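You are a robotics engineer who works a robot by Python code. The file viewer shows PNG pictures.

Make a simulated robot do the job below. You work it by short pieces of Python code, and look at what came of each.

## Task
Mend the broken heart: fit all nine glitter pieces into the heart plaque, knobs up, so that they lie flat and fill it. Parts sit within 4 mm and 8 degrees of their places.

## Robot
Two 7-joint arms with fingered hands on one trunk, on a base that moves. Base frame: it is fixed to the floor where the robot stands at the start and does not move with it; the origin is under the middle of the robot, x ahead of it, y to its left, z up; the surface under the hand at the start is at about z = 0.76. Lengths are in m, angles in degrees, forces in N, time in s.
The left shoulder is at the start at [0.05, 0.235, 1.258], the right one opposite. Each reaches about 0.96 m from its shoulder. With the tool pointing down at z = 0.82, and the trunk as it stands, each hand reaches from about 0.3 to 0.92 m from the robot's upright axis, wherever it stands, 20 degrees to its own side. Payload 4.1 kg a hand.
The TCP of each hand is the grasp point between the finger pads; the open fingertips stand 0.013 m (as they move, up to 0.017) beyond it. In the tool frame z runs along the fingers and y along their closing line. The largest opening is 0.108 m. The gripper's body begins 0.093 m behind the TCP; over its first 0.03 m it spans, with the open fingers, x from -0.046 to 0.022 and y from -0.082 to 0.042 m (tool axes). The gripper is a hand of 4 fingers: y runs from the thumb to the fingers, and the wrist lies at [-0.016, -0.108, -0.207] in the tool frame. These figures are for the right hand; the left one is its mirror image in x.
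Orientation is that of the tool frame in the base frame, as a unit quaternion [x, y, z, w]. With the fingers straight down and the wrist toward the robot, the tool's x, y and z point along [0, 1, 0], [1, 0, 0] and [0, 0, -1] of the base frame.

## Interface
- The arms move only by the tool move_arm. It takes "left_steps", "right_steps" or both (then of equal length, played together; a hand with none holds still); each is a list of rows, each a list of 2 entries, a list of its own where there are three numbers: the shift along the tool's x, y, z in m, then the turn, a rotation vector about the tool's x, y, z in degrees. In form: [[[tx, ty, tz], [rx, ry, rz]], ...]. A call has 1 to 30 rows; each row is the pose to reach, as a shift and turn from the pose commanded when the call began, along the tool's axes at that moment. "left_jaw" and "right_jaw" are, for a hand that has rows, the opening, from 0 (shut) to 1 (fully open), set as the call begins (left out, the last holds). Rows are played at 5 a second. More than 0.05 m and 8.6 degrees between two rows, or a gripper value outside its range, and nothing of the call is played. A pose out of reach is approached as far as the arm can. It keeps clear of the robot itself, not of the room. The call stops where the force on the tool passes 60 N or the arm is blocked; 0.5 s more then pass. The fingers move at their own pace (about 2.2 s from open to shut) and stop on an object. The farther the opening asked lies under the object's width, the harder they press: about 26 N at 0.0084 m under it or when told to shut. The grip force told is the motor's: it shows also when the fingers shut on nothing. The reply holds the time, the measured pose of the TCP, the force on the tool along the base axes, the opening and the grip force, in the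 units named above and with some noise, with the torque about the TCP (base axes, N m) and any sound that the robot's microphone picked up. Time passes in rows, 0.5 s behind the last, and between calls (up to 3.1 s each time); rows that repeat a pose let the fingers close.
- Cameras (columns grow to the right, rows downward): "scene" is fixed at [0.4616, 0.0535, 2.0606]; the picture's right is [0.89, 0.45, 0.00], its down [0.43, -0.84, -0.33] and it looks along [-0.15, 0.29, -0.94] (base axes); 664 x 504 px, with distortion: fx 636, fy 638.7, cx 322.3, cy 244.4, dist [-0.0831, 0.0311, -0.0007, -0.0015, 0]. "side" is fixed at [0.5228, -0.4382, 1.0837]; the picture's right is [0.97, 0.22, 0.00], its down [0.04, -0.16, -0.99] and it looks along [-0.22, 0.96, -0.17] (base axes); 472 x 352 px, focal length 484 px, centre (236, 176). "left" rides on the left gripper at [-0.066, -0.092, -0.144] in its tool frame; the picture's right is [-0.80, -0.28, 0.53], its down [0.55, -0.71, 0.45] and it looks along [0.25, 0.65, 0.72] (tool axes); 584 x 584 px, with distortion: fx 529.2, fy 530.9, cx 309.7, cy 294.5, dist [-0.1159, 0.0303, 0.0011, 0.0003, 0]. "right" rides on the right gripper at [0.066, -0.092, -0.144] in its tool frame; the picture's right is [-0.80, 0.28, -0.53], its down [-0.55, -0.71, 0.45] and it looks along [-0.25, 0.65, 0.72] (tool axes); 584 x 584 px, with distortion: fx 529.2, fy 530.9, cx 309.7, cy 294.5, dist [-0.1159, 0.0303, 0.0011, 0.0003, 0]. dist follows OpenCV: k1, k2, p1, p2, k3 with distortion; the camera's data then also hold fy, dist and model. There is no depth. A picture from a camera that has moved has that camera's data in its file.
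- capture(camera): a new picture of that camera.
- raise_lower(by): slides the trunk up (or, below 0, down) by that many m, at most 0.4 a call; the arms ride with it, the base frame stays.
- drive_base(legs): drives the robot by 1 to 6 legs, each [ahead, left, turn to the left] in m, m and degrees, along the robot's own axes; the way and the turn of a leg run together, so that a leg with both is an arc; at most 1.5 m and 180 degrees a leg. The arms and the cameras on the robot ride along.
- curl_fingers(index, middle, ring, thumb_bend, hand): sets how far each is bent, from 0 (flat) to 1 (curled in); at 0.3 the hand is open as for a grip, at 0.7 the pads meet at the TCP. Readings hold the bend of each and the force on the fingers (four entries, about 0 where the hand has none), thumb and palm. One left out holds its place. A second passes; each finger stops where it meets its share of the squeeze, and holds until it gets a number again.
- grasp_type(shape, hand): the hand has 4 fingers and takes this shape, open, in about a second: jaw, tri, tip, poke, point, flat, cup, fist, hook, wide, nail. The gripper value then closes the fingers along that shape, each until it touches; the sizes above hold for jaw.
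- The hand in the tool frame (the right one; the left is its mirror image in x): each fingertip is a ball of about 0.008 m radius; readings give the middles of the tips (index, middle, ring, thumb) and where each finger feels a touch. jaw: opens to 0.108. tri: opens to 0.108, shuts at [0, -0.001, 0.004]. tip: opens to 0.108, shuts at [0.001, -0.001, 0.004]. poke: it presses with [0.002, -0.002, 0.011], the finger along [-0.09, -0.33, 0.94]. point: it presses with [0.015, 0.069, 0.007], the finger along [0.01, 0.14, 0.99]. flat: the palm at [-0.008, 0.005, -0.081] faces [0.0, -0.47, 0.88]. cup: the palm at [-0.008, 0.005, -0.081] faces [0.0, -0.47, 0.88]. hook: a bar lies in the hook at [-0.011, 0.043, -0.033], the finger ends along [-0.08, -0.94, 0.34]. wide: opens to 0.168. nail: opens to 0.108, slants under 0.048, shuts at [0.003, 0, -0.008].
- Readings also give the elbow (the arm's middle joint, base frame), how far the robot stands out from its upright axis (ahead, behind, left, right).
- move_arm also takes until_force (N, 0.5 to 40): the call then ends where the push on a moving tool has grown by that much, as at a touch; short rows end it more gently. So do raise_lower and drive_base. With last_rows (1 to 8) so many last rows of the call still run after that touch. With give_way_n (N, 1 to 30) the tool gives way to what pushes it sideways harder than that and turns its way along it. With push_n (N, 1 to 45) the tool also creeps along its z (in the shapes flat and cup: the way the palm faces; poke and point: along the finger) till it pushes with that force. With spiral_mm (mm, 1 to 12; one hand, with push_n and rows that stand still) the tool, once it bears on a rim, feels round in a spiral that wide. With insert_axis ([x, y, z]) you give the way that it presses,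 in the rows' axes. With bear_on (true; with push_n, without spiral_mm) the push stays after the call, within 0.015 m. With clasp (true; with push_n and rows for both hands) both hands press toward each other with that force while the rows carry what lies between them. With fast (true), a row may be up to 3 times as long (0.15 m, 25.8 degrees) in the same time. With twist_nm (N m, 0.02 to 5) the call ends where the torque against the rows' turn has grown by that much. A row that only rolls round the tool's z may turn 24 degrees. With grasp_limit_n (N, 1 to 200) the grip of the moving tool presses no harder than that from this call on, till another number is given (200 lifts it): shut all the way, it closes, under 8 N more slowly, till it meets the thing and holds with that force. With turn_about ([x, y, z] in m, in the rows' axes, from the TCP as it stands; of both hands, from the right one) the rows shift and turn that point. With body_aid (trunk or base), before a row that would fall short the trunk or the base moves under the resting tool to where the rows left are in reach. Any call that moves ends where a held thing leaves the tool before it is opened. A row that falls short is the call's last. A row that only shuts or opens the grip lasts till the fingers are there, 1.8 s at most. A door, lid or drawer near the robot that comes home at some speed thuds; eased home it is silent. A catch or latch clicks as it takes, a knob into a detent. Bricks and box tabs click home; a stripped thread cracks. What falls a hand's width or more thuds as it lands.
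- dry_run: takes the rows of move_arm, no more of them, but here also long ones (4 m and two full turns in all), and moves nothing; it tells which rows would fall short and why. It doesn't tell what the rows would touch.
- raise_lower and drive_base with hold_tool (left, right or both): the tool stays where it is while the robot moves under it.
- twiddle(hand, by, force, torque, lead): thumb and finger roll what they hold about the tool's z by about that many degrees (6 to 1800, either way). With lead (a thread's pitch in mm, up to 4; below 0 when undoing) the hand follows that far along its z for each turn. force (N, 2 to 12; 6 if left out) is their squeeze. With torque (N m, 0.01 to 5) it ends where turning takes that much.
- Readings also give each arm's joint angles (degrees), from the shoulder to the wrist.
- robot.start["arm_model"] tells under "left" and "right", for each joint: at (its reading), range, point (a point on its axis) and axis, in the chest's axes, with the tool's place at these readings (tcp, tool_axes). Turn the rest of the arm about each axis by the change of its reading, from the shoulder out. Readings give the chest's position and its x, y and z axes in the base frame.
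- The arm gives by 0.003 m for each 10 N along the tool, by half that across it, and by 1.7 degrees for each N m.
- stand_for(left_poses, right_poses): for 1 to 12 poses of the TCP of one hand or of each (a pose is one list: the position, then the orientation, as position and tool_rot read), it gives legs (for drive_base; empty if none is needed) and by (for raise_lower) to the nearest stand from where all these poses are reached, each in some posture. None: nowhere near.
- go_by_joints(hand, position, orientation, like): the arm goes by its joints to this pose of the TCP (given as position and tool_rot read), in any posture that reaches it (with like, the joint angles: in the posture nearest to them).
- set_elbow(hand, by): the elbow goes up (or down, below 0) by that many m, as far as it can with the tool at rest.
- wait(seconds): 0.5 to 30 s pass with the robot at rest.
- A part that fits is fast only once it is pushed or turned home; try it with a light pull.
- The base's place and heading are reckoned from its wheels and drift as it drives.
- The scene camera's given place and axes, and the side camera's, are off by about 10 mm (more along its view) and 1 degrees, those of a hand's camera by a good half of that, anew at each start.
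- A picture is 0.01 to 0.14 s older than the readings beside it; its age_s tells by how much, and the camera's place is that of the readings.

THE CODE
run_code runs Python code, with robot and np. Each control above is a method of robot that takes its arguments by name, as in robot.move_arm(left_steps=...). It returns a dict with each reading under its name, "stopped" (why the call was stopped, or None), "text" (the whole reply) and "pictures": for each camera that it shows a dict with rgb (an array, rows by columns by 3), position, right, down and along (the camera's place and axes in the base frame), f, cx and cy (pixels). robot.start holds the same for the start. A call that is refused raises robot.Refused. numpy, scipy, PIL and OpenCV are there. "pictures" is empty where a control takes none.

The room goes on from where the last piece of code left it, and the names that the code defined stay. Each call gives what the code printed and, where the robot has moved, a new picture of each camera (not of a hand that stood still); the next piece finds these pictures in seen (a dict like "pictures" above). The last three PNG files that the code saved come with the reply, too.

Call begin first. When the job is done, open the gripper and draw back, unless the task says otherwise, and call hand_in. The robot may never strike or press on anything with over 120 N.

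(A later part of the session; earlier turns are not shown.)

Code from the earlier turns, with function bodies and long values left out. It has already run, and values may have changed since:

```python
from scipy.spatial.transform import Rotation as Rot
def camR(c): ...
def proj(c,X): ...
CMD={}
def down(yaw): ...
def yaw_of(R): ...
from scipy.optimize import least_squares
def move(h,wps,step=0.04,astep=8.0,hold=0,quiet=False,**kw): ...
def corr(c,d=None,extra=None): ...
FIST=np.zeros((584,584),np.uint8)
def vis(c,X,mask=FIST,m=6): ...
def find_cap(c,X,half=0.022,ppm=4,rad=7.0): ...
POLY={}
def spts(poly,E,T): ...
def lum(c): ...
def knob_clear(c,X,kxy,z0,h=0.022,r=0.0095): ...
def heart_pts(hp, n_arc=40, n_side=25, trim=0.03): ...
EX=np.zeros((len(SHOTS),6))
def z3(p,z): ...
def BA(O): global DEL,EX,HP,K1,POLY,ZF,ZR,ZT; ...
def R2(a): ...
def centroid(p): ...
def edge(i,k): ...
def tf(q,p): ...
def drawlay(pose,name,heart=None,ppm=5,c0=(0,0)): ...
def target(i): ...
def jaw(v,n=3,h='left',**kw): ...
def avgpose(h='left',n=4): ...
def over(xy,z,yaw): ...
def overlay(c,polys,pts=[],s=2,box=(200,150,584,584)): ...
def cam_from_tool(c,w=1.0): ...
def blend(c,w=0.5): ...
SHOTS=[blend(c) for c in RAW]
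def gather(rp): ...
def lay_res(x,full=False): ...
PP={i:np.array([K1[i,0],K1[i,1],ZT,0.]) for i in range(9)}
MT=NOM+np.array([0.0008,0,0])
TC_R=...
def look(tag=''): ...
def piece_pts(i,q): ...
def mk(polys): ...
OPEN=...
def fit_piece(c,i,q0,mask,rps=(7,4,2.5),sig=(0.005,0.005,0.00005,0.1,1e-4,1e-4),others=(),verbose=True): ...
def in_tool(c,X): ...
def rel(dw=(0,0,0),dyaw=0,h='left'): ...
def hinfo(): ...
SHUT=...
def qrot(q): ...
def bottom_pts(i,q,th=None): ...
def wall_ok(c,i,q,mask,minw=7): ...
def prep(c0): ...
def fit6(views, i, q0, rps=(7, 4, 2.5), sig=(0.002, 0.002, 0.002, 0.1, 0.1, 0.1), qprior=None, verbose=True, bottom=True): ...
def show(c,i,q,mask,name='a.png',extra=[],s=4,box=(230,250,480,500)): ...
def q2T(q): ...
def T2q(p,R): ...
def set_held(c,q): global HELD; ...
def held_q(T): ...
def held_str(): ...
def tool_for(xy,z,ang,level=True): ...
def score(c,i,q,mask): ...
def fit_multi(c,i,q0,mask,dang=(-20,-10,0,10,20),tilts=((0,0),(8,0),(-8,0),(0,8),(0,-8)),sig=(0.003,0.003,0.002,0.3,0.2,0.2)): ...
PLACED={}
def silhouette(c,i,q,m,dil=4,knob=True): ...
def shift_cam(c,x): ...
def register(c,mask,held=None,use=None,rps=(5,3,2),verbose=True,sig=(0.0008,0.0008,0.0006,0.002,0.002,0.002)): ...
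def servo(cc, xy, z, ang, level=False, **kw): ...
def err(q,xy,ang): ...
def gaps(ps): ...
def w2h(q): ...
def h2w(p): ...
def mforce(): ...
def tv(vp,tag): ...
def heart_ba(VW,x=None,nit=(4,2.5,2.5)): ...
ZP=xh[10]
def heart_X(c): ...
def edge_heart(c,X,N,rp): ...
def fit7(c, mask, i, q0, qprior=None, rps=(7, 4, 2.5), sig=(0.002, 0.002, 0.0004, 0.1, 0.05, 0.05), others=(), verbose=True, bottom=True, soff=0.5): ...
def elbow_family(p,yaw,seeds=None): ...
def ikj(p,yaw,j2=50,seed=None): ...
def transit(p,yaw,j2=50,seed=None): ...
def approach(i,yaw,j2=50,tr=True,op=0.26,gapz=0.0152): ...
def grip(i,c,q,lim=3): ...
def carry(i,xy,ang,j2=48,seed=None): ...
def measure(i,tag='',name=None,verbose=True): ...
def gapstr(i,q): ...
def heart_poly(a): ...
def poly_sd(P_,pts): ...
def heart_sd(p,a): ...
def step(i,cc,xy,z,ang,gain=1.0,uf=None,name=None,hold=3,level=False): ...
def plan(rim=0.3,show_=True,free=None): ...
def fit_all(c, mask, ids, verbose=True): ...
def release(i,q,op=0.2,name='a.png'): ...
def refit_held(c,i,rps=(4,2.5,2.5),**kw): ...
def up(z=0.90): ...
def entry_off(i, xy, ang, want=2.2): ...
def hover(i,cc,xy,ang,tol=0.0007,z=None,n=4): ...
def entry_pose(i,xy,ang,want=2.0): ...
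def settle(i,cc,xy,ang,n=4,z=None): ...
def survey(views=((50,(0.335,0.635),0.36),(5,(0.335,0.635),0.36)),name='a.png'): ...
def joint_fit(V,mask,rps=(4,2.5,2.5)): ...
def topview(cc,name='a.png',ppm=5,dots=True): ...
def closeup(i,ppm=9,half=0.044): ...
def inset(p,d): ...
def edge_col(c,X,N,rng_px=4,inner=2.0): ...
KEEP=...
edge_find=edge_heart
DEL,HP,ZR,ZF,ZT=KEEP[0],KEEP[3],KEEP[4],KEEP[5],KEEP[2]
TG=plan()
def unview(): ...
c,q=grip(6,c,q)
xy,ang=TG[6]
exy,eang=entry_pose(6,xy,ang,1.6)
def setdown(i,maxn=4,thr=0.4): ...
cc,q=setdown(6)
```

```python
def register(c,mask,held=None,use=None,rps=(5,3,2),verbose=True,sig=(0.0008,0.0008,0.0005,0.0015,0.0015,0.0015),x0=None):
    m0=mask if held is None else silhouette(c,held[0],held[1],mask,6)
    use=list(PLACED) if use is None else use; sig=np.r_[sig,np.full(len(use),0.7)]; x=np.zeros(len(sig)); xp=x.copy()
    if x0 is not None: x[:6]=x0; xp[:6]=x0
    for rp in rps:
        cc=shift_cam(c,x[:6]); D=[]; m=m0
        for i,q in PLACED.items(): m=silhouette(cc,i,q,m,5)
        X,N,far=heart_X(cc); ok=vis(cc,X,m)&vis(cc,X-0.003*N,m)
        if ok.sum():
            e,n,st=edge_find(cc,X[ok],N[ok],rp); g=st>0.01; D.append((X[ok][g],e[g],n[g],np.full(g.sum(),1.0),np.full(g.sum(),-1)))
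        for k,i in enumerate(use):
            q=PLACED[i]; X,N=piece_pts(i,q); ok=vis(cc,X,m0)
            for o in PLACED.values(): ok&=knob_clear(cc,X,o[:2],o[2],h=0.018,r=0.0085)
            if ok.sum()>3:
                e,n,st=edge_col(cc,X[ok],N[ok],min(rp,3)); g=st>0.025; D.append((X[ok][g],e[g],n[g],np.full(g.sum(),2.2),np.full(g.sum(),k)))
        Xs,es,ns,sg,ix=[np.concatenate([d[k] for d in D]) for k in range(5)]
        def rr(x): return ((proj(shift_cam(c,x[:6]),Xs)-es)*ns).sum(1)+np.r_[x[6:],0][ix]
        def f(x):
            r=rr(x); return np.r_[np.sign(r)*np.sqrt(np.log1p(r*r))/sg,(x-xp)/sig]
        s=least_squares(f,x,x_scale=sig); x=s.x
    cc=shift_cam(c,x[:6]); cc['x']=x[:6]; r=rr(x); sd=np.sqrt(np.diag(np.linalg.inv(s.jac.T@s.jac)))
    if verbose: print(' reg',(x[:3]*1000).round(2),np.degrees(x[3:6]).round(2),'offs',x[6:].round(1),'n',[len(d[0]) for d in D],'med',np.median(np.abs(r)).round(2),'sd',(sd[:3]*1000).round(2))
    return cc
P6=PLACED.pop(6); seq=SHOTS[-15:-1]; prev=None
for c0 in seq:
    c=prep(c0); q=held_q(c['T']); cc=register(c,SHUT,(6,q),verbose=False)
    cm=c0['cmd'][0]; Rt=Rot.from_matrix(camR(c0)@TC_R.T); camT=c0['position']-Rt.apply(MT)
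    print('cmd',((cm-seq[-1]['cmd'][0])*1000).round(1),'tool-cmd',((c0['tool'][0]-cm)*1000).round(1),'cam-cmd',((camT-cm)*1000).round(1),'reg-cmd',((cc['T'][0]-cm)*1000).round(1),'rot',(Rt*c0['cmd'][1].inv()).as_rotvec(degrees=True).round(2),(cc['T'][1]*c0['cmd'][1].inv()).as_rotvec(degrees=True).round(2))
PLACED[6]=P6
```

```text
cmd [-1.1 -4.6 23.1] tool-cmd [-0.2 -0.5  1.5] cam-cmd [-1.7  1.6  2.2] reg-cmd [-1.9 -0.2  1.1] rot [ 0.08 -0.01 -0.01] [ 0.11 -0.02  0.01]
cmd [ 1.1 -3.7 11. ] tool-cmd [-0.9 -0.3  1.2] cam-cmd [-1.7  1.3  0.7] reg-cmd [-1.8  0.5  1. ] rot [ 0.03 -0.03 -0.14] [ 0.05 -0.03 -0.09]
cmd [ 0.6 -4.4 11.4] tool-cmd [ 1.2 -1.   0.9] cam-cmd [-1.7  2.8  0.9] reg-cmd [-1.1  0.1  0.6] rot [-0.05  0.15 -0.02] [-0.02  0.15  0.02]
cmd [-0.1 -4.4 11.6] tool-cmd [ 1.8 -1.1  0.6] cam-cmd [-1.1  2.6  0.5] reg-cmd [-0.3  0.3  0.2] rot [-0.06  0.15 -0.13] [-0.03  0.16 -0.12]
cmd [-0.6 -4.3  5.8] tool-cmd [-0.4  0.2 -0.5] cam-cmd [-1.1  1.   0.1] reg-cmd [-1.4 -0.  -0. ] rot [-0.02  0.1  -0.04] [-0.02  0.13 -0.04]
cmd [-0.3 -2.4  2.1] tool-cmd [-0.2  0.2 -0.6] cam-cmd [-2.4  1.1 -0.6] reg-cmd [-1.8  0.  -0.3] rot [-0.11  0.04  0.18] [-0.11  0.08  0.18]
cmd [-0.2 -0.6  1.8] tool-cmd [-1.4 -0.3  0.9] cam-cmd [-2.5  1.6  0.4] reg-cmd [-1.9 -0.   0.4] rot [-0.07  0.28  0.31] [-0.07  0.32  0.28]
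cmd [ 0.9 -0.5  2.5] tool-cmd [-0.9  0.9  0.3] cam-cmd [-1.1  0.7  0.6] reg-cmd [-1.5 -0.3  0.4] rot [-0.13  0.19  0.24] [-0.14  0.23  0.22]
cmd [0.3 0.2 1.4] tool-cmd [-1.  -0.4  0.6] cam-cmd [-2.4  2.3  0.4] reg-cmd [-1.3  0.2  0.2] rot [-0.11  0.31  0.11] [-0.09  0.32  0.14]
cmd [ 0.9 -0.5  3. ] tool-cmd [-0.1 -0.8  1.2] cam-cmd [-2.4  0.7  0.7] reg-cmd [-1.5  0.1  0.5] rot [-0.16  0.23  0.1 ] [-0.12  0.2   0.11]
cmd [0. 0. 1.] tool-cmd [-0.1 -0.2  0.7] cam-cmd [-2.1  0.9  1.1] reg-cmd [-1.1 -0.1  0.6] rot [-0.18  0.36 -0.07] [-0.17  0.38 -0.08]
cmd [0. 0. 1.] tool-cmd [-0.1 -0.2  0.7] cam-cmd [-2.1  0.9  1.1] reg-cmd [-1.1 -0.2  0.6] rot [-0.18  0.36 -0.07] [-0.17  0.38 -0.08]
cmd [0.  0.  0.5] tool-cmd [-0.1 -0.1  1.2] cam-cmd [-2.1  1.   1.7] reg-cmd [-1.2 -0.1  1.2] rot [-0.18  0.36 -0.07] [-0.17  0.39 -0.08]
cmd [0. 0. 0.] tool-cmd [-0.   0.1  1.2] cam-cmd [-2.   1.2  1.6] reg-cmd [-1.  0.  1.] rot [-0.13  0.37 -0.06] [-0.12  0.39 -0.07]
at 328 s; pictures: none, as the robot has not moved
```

```python
RUN={'off':None}
def measure(i,tag='',name=None,verbose=True):
    c=look(tag); q=refit_held(c,i,rps=(6,4,2.5,2.5),verbose=verbose); x0=None
    if RUN['off'] is not None and np.linalg.norm(CMD['left'][0]-RUN['at'])<0.016:
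        x0=np.r_[0.6*(CMD['left'][0]+RUN['off']-c['T'][0]),0,0,0]
        if np.linalg.norm(x0)>0.002: x0=None
    cc=register(c,SHUT,(i,q),verbose=verbose,x0=x0); q=held_q(cc['T'])
    RUN['off']=cc['T'][0]-CMD['left'][0]; RUN['at']=CMD['left'][0].copy()
    if name: show(cc,i,q,SHUT,name,extra=[(heart_X(cc)[0],(255,0,0))]+[(piece_pts(k,o)[0],(0,255,255)) for k,o in PLACED.items()],s=2.5,box=(100,180,584,584))
    return cc,q
def reset_posture(yaw=50,p=(0.36,0.60,0.93)):
    up(0.92); transit(np.array(p),yaw,55)
reset_posture()
V=survey(((50,(0.335,0.63),0.38),(10,(0.335,0.635),0.38))); CS=joint_fit(V,OPEN); topview(CS[0]);
```

```text
t=330.8 left p=[0.3601 0.5996 0.9311] yaw=49.9 tilt=0.5 F=[0.4, -0.8, -0.6] open=0.0304 gf=0.1 q=[-28, 59, -7, 116, 10, -63, 83] stop=None
med [(0, 'H', 81, 0.05), (0, 2, 118, 0.13), (0, 4, 121, 0.23), (0, 3, 123, 0.14), (0, 6, 114, 0.2), (1, 'H', 104, 0.08), (1, 2, 118, 0.14), (1, 4, 121, 0.22), (1, 3, 104, 0.13), (1, 6, 120, 0.21)] offs [-0.13 -0.37  0.24  0.88]
2 change [-0.01  0.09] 0.08  from nominal [-0.   0.3] 0.55
4 change [-0.06  0.07] 0.18  from nominal [1.22 0.69] 0.53
3 change [0.   0.11] 0.07  from nominal [0.49 0.41] -0.25
6 change [-0.1   0.57] 0.99  from nominal [1.12 1.92] -0.63
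{'(4, 3)': [0.7, 1.6], '(4, 2)': [0.9, 0.9], '(3, 6)': [-0.6, 0.1], "(2, 'H')": [0.3, 0.7], "(3, 'H')": [0.1, 0.6], "(4, 'H')": [-0.9, 0.0], "(6, 'H')": [-0.1, 0.9]}
at 336 s; pictures: scene, left, side, a.png
```

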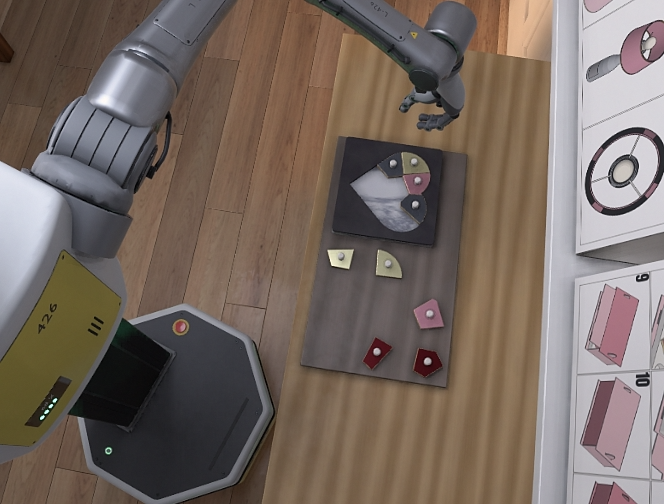

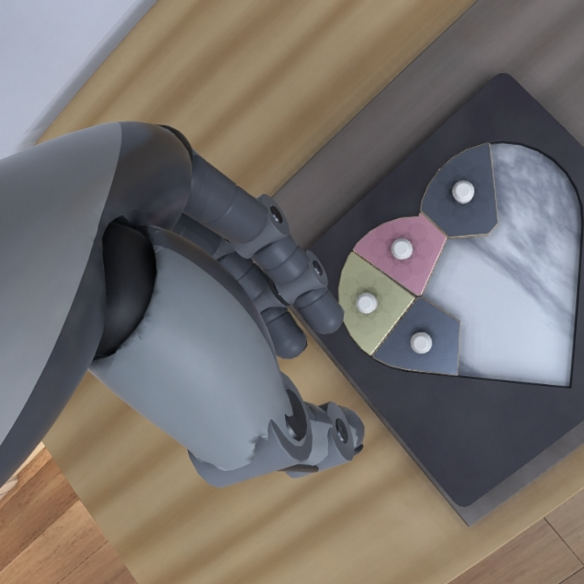

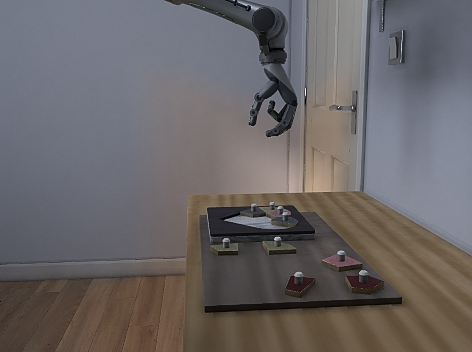

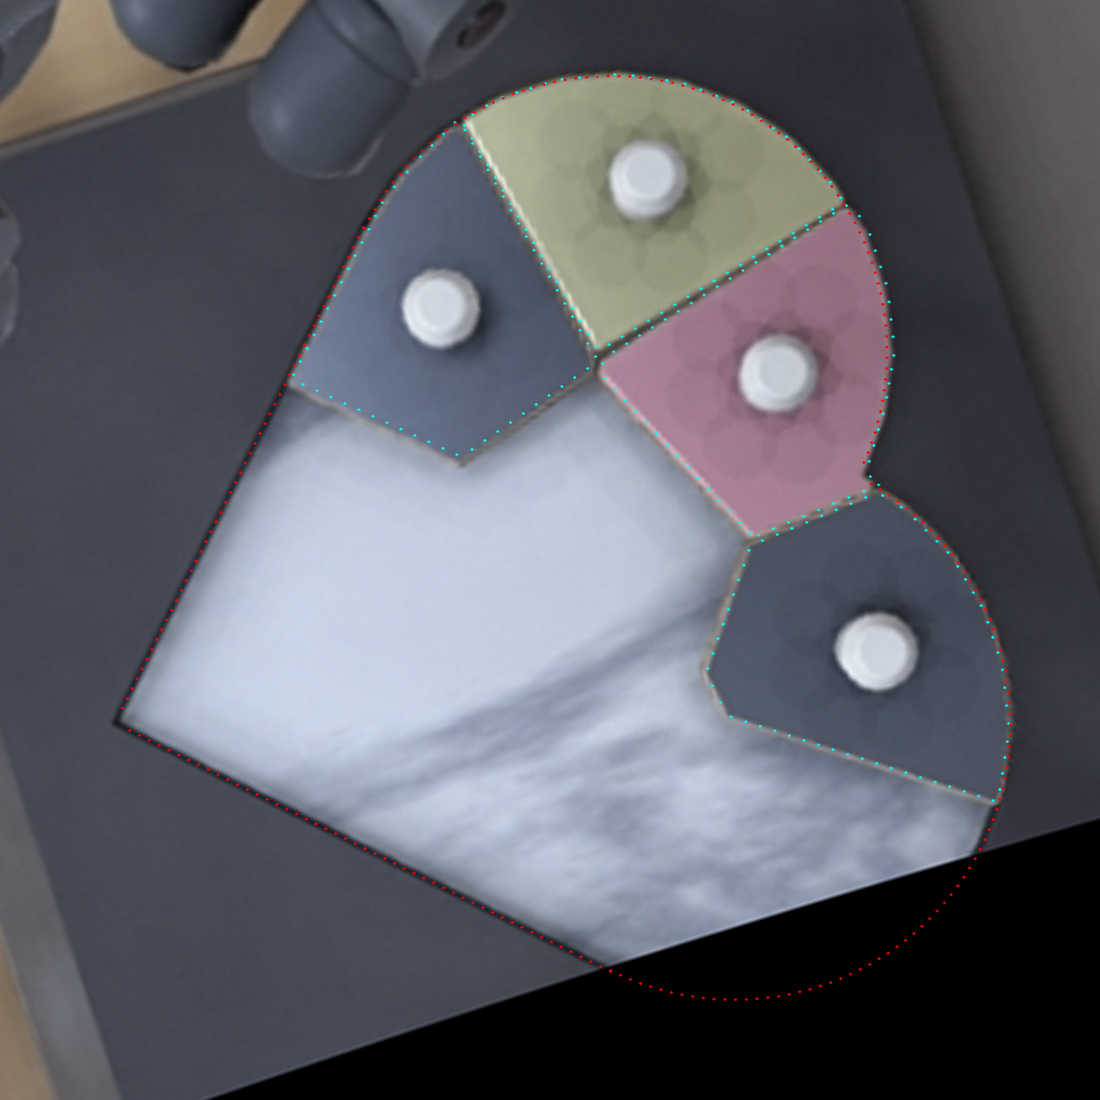

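```python
def cap_xy(c,q):
    X=np.array([q[0],q[1],q[2]+0.0130])
    ring=X+0.010*np.c_[np.cos(np.arange(8)*np.pi/4),np.sin(np.arange(8)*np.pi/4),np.zeros(8)]
    if not vis(c,ring,OPEN).all(): return None
    return find_cap(c,X,half=0.012,ppm=10,rad=7.3)[0]
# bias of this cap finder, from the first views
bb=[]
for j in range(11):
    c=corr(SHOTS[j],DEL,EX[j])
    for i in range(9):
        cen=centroid(POLY[i])[0]; d=cen-c['position'][:2]
        if np.linalg.norm(d)<0.11 and vis(c,np.r_[cen,0.79][None],FIST).all():
            X=cap_xy(c,np.r_[cen,0.7803])
            if X is not None: bb.append((X[:2]-cen)*1000)
bb=np.array(bb); print(len(bb),np.median(bb,0),1.48*np.median(np.abs(bb-np.median(bb,0)),0)); CB=np.median(bb,0)/1000
for i,q in PLACED.items():
    print(i,[None if cap_xy(cc,q) is None else ((cap_xy(cc,q)[:2]-CB-q[:2])*1000).round(2) for cc in CS])
```

```text
20 [ 0.15 -0.05] [0.148 0.148]
2 [array([-0.2,  0. ]), array([-0.3,  0.1])]
4 [array([-0.9, -0.6]), array([-0.9, -0.6])]
3 [array([ 0. , -0.1]), array([-0.1, -0.1])]
6 [array([-0.4, -1. ]), array([-0.5, -1.1])]
at 336 s; pictures: none, as the robot has not moved
```

```python
def cap_fix(CS):
    for i,q in PLACED.items():
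        e=[cap_xy(cc,q) for cc in CS]; e=[x[:2]-CB for x in e if x is not None]
        if e: PLACED[i]=np.r_[np.mean(e,0),q[2:]]
        t=target(i); print(i,'caps',len(e),'spread',(np.ptp(e,axis=0)*1000).round(1) if e else None,'from nominal',((PLACED[i][:2]-t[0])*1000).round(2),round((np.degrees(PLACED[i][3])-t[1]+180)%360-180,2))
    print({str(k):[round(float(g.min()),1),round(float(g.max()),1)] for k,g in gaps({i:w2h(q) for i,q in PLACED.items()}).items()})
cap_fix(CS); TG=plan()
for i in TG: print(i,TG[i][0].round(4),((TG[i][0]-target(i)[0])*1000).round(2),round(np.degrees(TG[i][1])-target(i)[1],2))
unview(); c,q=approach(1,95,45); c,q=grip(1,c,q); show(c,1,q,SHUT);
```

```text
2 caps 2 spread [0.1 0.1] from nominal [-0.25  0.35] 0.55
4 caps 2 spread [0. 0.] from nominal [0.32 0.09] 0.53
3 caps 2 spread [0.1 0. ] from nominal [0.44 0.31] -0.25
6 caps 2 spread [0.1 0.1] from nominal [0.67 0.87] -0.63
{'(4, 3)': [0.7, 1.6], '(4, 2)': [0.5, 0.5], '(3, 6)': [0.3, 0.9], "(2, 'H')": [0.4, 0.9], "(3, 'H')": [0.2, 0.6], "(4, 'H')": [0.1, 0.7], "(6, 'H')": [0.5, 1.0]}
{'(4, 8)': [1.5, 2.1], '(4, 3)': [0.7, 1.6], '(4, 2)': [0.5, 0.5], '(8, 2)': [1.0, 1.0], '(2, 5)': [0.8, 0.8], '(8, 5)': [1.4, 1.9], '(2, 1)': [0.8, 1.0], '(5, 1)': [0.5, 0.8], '(3, 6)': [0.3, 0.9], '(6, 8)': [1.1, 1.6], '(6, 0)': [2.4, 2.6], '(0, 8)': [1.1, 1.2], '(5, 7)': [0.7, 0.7], '(0, 7)': [1.5, 1.5], "(0, 'H')": [0.1, 0.2], "(1, 'H')": [0.1, 0.8], "(2, 'H')": [0.4, 0.9], "(3, 'H')": [0.2, 0.6], "(4, 'H')": [0.1, 0.7], "(5, 'H')": [0.2, 0.3], "(6, 'H')": [0.5, 1.0], "(7, 'H')": [0.2, 1.9]}
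0 [0.2866 0.6321] [-0.59 -0.18] -0.32
1 [0.3808 0.5655] [0.61 0.06] 0.46
5 [0.3334 0.5794] [ 0.68 -0.88] 0.15
7 [0.2803 0.5948] [ 0.94 -0.99] -0.14
8 [0.3374 0.6302] [-0.45 -0.25] -0.2
t=339.9 left p=[0.3957 0.4651 0.901 ] yaw=94.8 tilt=0.2 F=[-0.9, 0.3, 0.1] open=0.0305 gf=0.1 q=[2, 55, -40, 118, 18, -109, 140] stop=None
 fit 1: [0.3966 0.4676 0.7807] ang -0.00 tilt [ 0. -0.] off [-0.06 -0.78] [(87, 0.11), (6, 0.85)] sd [0.13 0.07 0.1 ] [0.2 0.  0. ]
  knob in tool [-2.53  0.4  38.91]
  knob in tool [ 0.68  1.62 23.48]
  knob in tool [ 0.16  0.92 14.91]
t=344.5 left p=[0.3971 0.4654 0.7959] yaw=94.7 tilt=0.4 F=[-0.3, 0.0, 0.1] open=0.0299 gf=0.1 q=[3, 48, -47, 101, 12, -96, 141] stop=None
  tips [[-9.3, 22.4, 4.1], [9.1, 21.1, 4.8], [1.1, -23.3, 3.4]] ff [0.1, 0.1, 0.1, 0.0, 0.0, 0.0] touch None open 0.0299 gf 0.1 F [0.08, -0.06, -0.42]
  tips [[-9.9, 9.9, 3.8], [10.2, 3.8, 2.4], [0.2, -11.8, 3.3]] ff [3.6, 0.6, 0.0, 0.1, 4.2, 0.0] touch [[-0.0069, 0.0068, 0.0022], [0.0037, 0.0031, 0.0026], None, [-0.0018, -0.0075, 0.0018]] open 0.0051 gf 4.6 F [-0.02, -0.16, 0.12]
  tips [[-10.0, 10.3, 5.3], [10.2, 5.0, 4.3], [-0.3, -12.4, 3.2]] ff [2.4, 0.5, 0.0, 0.0, 2.8, 0.1] touch [[-0.0074, 0.0064, 0.0017], [0.0069, 0.0024, 0.0067], None, [-0.0017, -0.0085, 0.0012]] open 0.0038 gf 3.0 F [-0.17, -0.25, 0.0]
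 fit 1: [0.3983 0.466  0.7825] ang -1.19 tilt [-1.8  2.9] off [-0.77 -0.24] [(69, 0.18), (31, 0.07)] sd [0.2  0.22 0.29] [0.4 0.6 1. ]
   held [-2.2  -0.31 13.04] ang -95.88 tilt [2.9 1.3]
  tips [[-10.1, 10.3, 4.1], [10.4, 3.1, 4.6], [-0.3, -12.4, 3.2]] ff [2.4, 0.5, 0.0, 0.1, 2.7, 0.0] touch [[-0.0063, 0.0053, 0.0026], [0.0057, 0.0035, 0.005], None, [-0.0015, -0.0082, 0.0027]] open 0.0026 gf 2.9 F [0.1, 0.02, -0.35]
 fit 1: [0.3986 0.466  0.7955] ang -0.87 tilt [-0.9  1.8] off [-1.09 -0.35] [(63, 0.15), (35, 0.08)] sd [0.2  0.23 0.29] [0.4 0.7 1. ]
   held [-2.28 -0.48 13.08] ang -95.66 tilt [1.7 0.5]
at 351 s; pictures: scene, left, side, a.png
```

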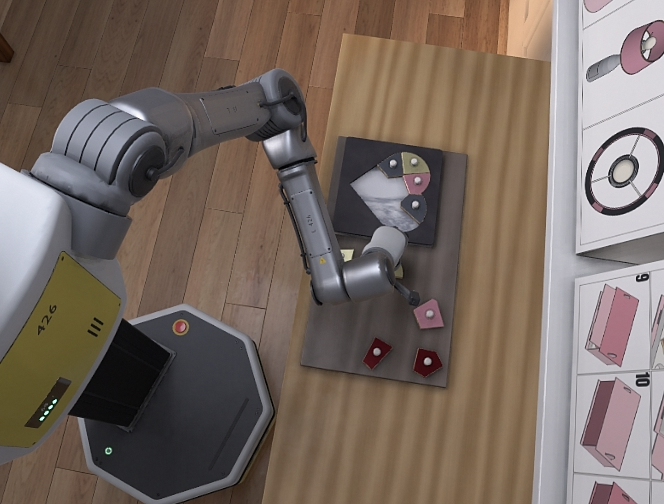

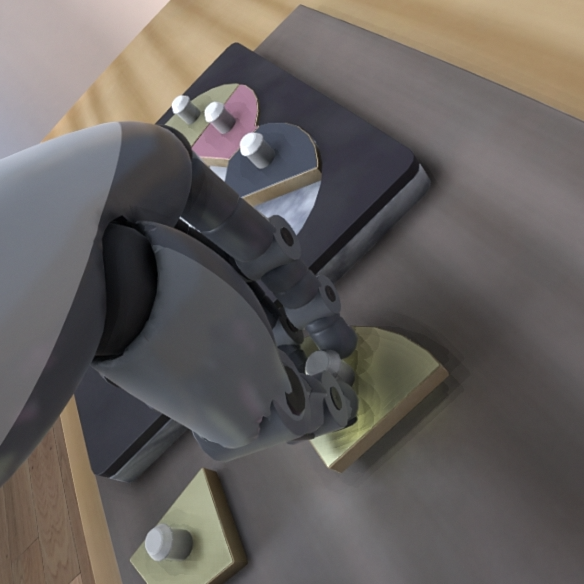

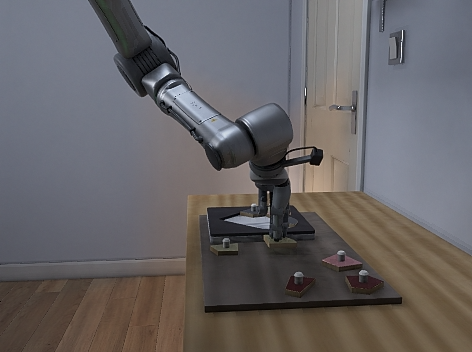

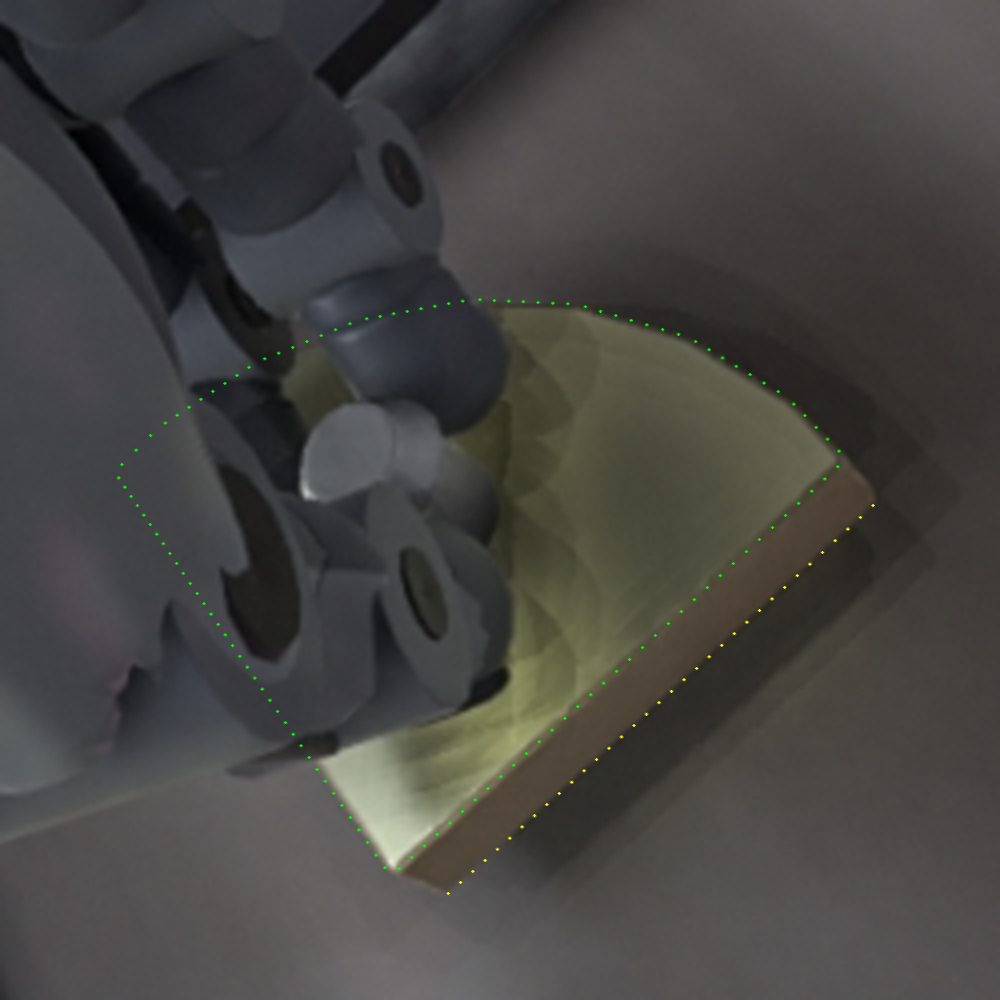

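```python
xy,ang=TG[1]; exy,eang=entry_pose(1,xy,ang,1.3); RUN['off']=None
cc,q=carry(1,exy,eang,58); err(q,exy,eang)
cc,q=hover(1,cc,exy,eang,tol=0.0007)
cc,q=step(1,cc,exy,ZP+0.005,eang,uf=4,gain=0.7,name='a.png')
```

```text
entry [-3.15  0.99] -1.1
  gaps {'(2, 1)': [0.6, 1.5], "(1, 'H')": [0.9, 3.3]}
place yaw -34.9
t=356.2 left p=[0.3809 0.5685 0.9008] yaw=-34.7 tilt=0.5 F=[0.0, 0.2, -0.9] open=0.0027 gf=3.2 q=[-23, 64, 1, 102, 87, -45, -44] stop=None
  tips [[-10.1, 10.3, 4.1], [10.4, 3.1, 4.6], [0.5, -11.4, 2.9]] ff [2.4, 0.4, 0.0, 0.0, 2.7, 0.0] touch [[-0.0065, 0.0064, 0.0014], [0.0052, 0.0028, 0.0042], None, [-0.0015, -0.0089, 0.0017]] open 0.0027 gf 3.2 F [0.0, 0.2, -0.9]
 fit 1: [0.3781 0.5671 0.888 ] ang -130.05 tilt [1.9 2.8] off [-0.57  0.44] [(63, 0.12), (35, 0.08)] sd [0.33 0.07 0.29] [0.4 0.5 1.1]
   held [-2.64 -0.32 12.93] ang -95.15 tilt [0.1 3.3]
 fit 1: [0.3783 0.5683 0.8169] ang -129.97 tilt [2.6 2.1] off [-0.57  0.59] [(65, 0.13), (35, 0.1)] sd [0.29 0.07 0.29] [0.4 0.5 0.9]
   held [-2.37 -0.36 12.92] ang -94.66 tilt [0.8 3.2]
 reg [ 0.17 -0.49 -0.52] [-0.02  0.01 -0.03] offs [ 0.6 -0.5  0.   0. ] n [30, 60, 36] med 0.35 sd [0.25 0.12 0.32]
  err [0.84 1.28] mm 0.59 deg  ztop 0.8164 tilt [2.6 2.1]
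   held [-2.34 -0.22 12.94] ang -94.50 tilt [0.2 2.9]
  F [-0.13 -0.11 -0.27] [2.2, 0.6, 0.0, 0.0, 2.6, 0.0]
  err [-0.83 -1.13] mm 0.21 deg  ztop 0.8081 tilt [1.8 2.2]
  gaps {'(2, 1)': [2.0, 2.7], "(1, 'H')": [-0.5, 3.7]}
   held [-2.33 -0.22 12.94] ang -94.51 tilt [0.2 2.8]
  F [-0.3  -0.16 -0.25] [2.2, 0.6, 0.0, 0.0, 2.6, 0.0]
  err [-0.27  0.08] mm -0.34 deg  ztop 0.8070 tilt [1.7 2.2]
  gaps {'(2, 1)': [0.5, 1.7], "(1, 'H')": [1.1, 3.4]}
   held [-2.18 -0.02 12.95] ang -94.23 tilt [0.3 2.3]
  F [ 0.05 -0.14 -0.56] [2.2, 0.4, 0.1, 0.0, 2.5, 0.0]
  err [ 0.25 -0.47] mm 0.43 deg  ztop 0.8002 tilt [1.5 1.9]
  gaps {'(2, 1)': [1.2, 1.6], "(1, 'H')": [0.4, 3.1]}
at 365 s; pictures: scene, left, side, a.png
```

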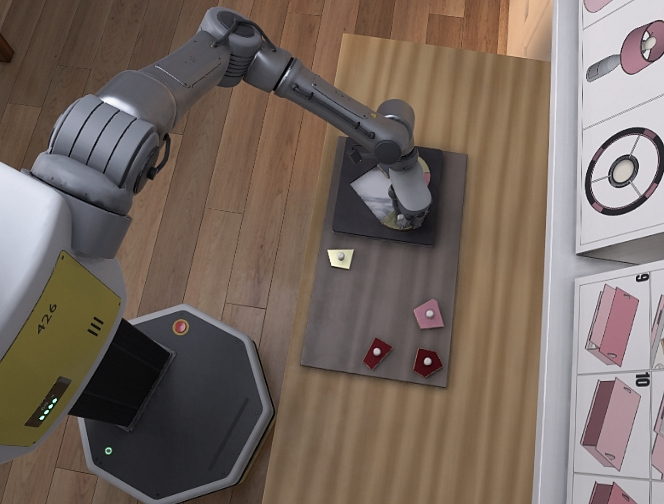

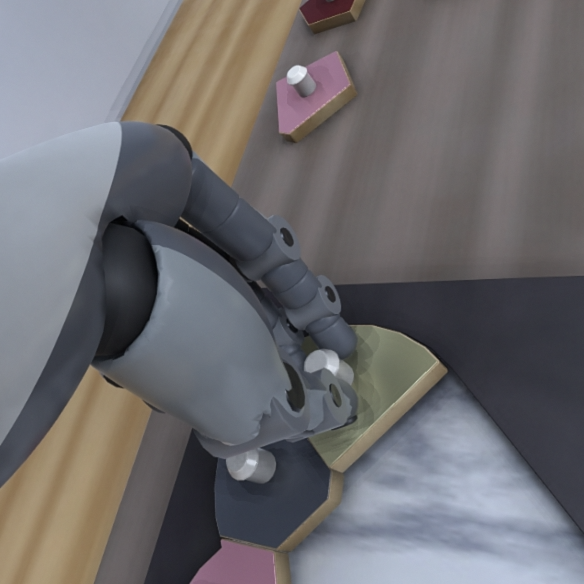

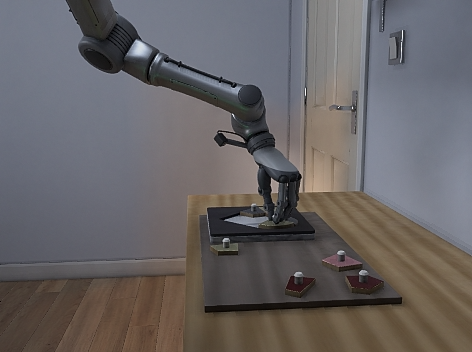

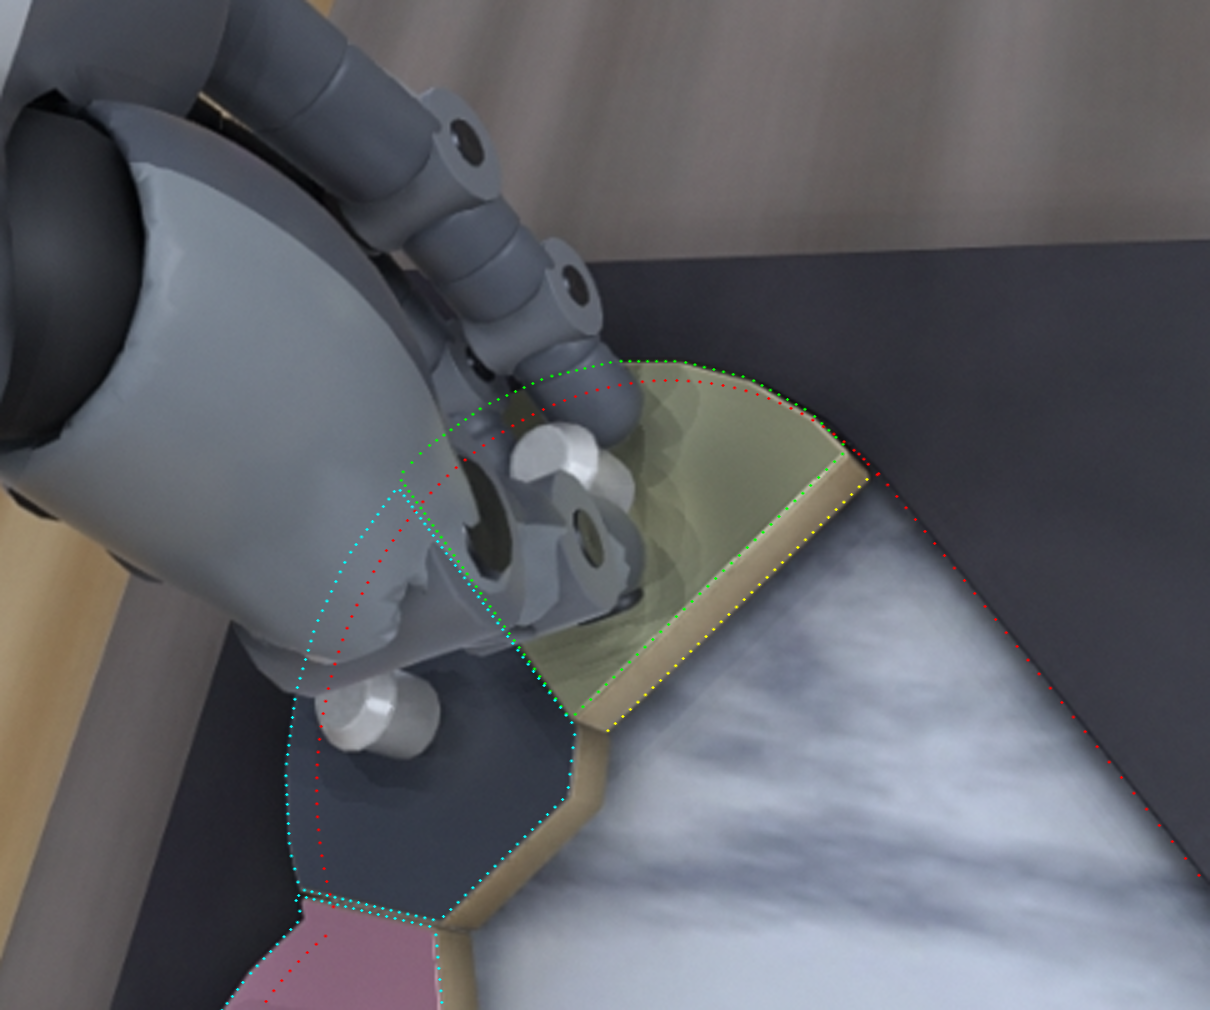

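```python
cc,q=step(1,cc,exy,ZP+0.0012,eang,uf=4,gain=0.8)
cc,q=settle(1,cc,xy,ang,n=4)
cc,q=measure(1,name='a.png',verbose=False)
```

```text
held [-2.15  0.17 12.97] ang -93.79 tilt [0.3 2.2]
  F [ 0.06  0.05 -0.16] [2.3, 0.5, 0.1, 0.0, 2.7, 0.1]
  err [0.14 0.02] mm 0.48 deg  ztop 0.7967 tilt [1.3 1.7]
  gaps {'(2, 1)': [0.7, 1.1], "(1, 'H')": [0.8, 3.3]}
   held [-2.14  0.21 12.97] ang -93.74 tilt [0.3 1.9]
  F [ 0.21 -0.06 -0.11] [2.1, 0.5, 0.0, 0.1, 2.5, 0.0]
  err [-0.97  0.63] mm -0.15 deg  ztop 0.7962 tilt [1.2 1.6]
  gaps {'(2, 1)': [0.6, 0.7], "(1, 'H')": [0.9, 1.5]}
   held [-2.07  0.15 12.96] ang -93.70 tilt [0.3 2.1]
  F [ 0.04 -0.15 -0.14] [2.2, 0.5, 0.1, 0.1, 2.7, 0.1]
  err [-0.05 -0.37] mm -0.07 deg  ztop 0.7964 tilt [1.3 1.7]
  gaps {'(2, 1)': [1.2, 1.4], "(1, 'H')": [-0.0, 0.4]}
   held [-2.09  0.14 12.96] ang -93.76 tilt [0.2 2.1]
at 370 s; pictures: scene, left, side, a.png
```

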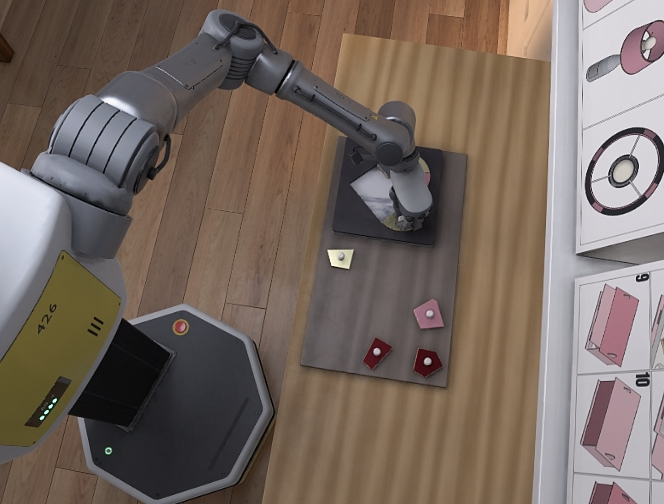

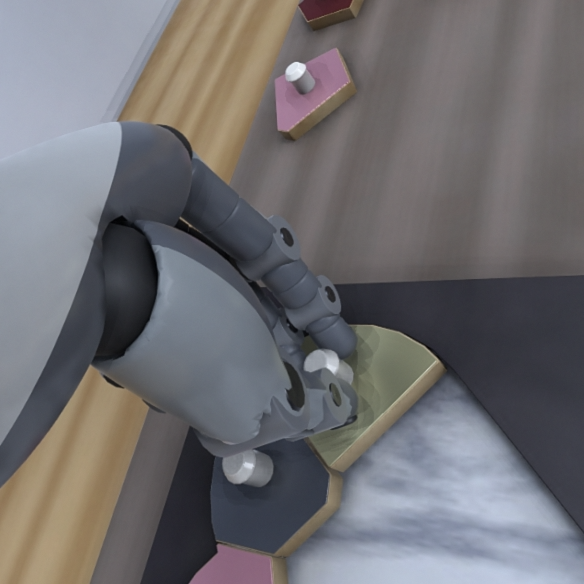

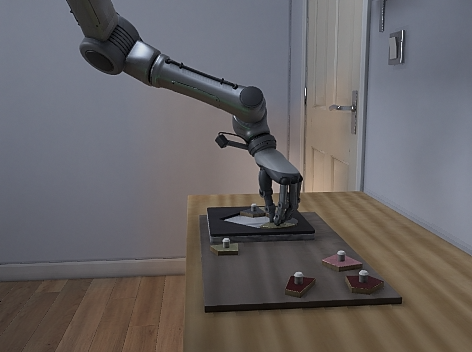

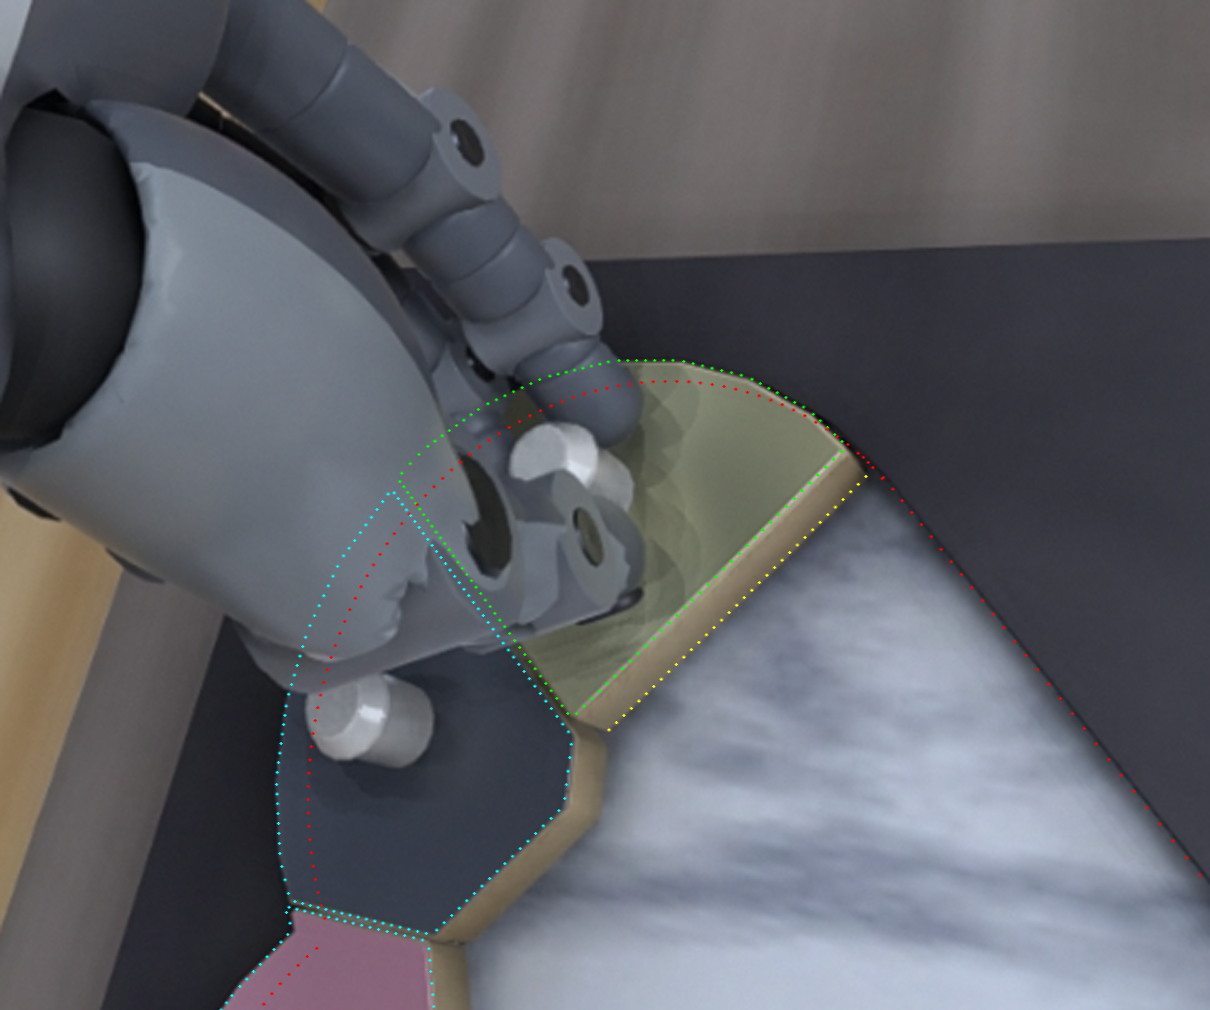

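```python
cc,q=step(1,cc,xy+[0.0006,-0.0002],ZP+0.0006,ang,gain=0.8)
cc,q=setdown(1); err(q,xy,ang); release(1,q,name=None); err(PLACED[1],xy,ang)
def do_survey():
    reset_posture(); V=survey(((50,(0.340,0.615),0.39),(10,(0.335,0.625),0.39))); CS=joint_fit(V,OPEN); cap_fix(CS); topview(CS[0]); return V,CS
V,CS=do_survey()
```

```text
held [-2.08  0.25 12.96] ang -93.66 tilt [0.1 1.9]
  F [-0.03  0.05  0.22] [2.3, 0.6, 0.1, 0.0, 2.8, 0.1]
  err [-0.2   0.12] mm 0.52 deg  ztop 0.7961 tilt [1.1 1.4]
  gaps {'(2, 1)': [0.5, 1.2], "(1, 'H')": [-0.1, 0.6]}
   held [-2.08  0.24 12.96] ang -93.67 tilt [-0.   1.9]
   held [-2.02  0.16 12.96] ang -93.56 tilt [0.1 2.2]
  F [-0.06  0.32 -0.13] ztop 0.7957
  err [ 0.46 -0.16] mm 0.54 deg  ztop 0.7957 tilt [1.3 1.5]
  tips [[-9.6, 19.1, 4.8], [10.6, 18.9, 4.3], [1.0, -20.2, 3.2]] ff [0.0, 0.0, 0.1, 0.0, 0.0, 0.1] touch None open 0.0208 gf 0.1 F [-0.01, 0.09, -0.01]
 reg [-0.08  0.11  0.15] [0.   0.01 0.01] offs [ 0.4 -0.3  0.   0. ] n [23, 64, 31] med 0.28 sd [0.25 0.13 0.33]
 fit 1: [0.3812 0.5652 0.7954] ang -128.18 tilt [0. 0.] off [-0.75  0.  ] [(93, 0.23)] sd [0.09 0.09 0.1 ] [0.2 0.  0. ]
 moved on release [-0.06 -0.11] 0.76
  gaps {'(2, 1)': [0.2, 1.7], "(1, 'H')": [-0.1, 0.5]}
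  err [ 0.4  -0.27] mm 1.30 deg  ztop 0.7954 tilt [0. 0.]
t=382.0 left p=[0.3606 0.6004 0.9301] yaw=50.1 tilt=0.4 F=[0.4, 0.2, -0.6] open=0.0282 gf=0.0 q=[-29, 58, -6, 116, 10, -63, 83] stop=None
med [(0, 'H', 83, 0.04), (0, 2, 118, 0.14), (0, 4, 121, 0.16), (0, 3, 99, 0.09), (0, 6, 89, 0.14), (0, 1, 99, 0.09), (1, 'H', 83, 0.08), (1, 2, 117, 0.15), (1, 4, 121, 0.24), (1, 3, 91, 0.15), (1, 6, 120, 0.15), (1, 1, 124, 0.08)] offs [-0.19 -0.38  0.26  0.83 -0.19]
2 change [0.22 0.06] -0.23  from nominal [-0.03  0.41] 0.31
4 change [0.92 0.57] -0.09  from nominal [1.24 0.66] 0.43
3 change [0.   0.09] -0.07  from nominal [0.44 0.4 ] -0.33
6 change [0.45 1.07] 0.0  from nominal [1.12 1.93] -0.63
1 change [ 0.08 -0.03] -0.74  from nominal [ 1.09 -0.25] 1.02
{'(4, 3)': [0.8, 1.7], '(4, 2)': [0.7, 0.8], '(2, 1)': [0.6, 1.6], '(3, 6)': [-0.6, 0.0], "(1, 'H')": [-0.2, 0.4], "(2, 'H')": [0.1, 0.8], "(3, 'H')": [0.2, 0.5], "(4, 'H')": [-0.9, 0.0], "(6, 'H')": [-0.1, 0.9]}
2 caps 2 spread [0.  0.1] from nominal [-0.33  0.26] 0.31
4 caps 2 spread [0.  0.2] from nominal [0.34 0.06] 0.43
3 caps 1 spread [0. 0.] from nominal [ 0.34 -0.2 ] -0.33
6 caps 2 spread [0.  0.1] from nominal [0.62 0.88] -0.63
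1 caps 2 spread [0.1 0.1] from nominal [ 0.94 -0.2 ] 1.02
{'(4, 3)': [0.3, 1.2], '(4, 2)': [0.5, 0.6], '(2, 1)': [0.4, 1.4], '(3, 6)': [-0.0, 0.6], "(1, 'H')": [-0.1, 0.4], "(2, 'H')": [0.4, 1.1], "(3, 'H')": [0.6, 1.0], "(4, 'H')": [0.2, 0.7], "(6, 'H')": [0.4, 0.9]}
at 386 s; pictures: scene, left, side, a.png
```

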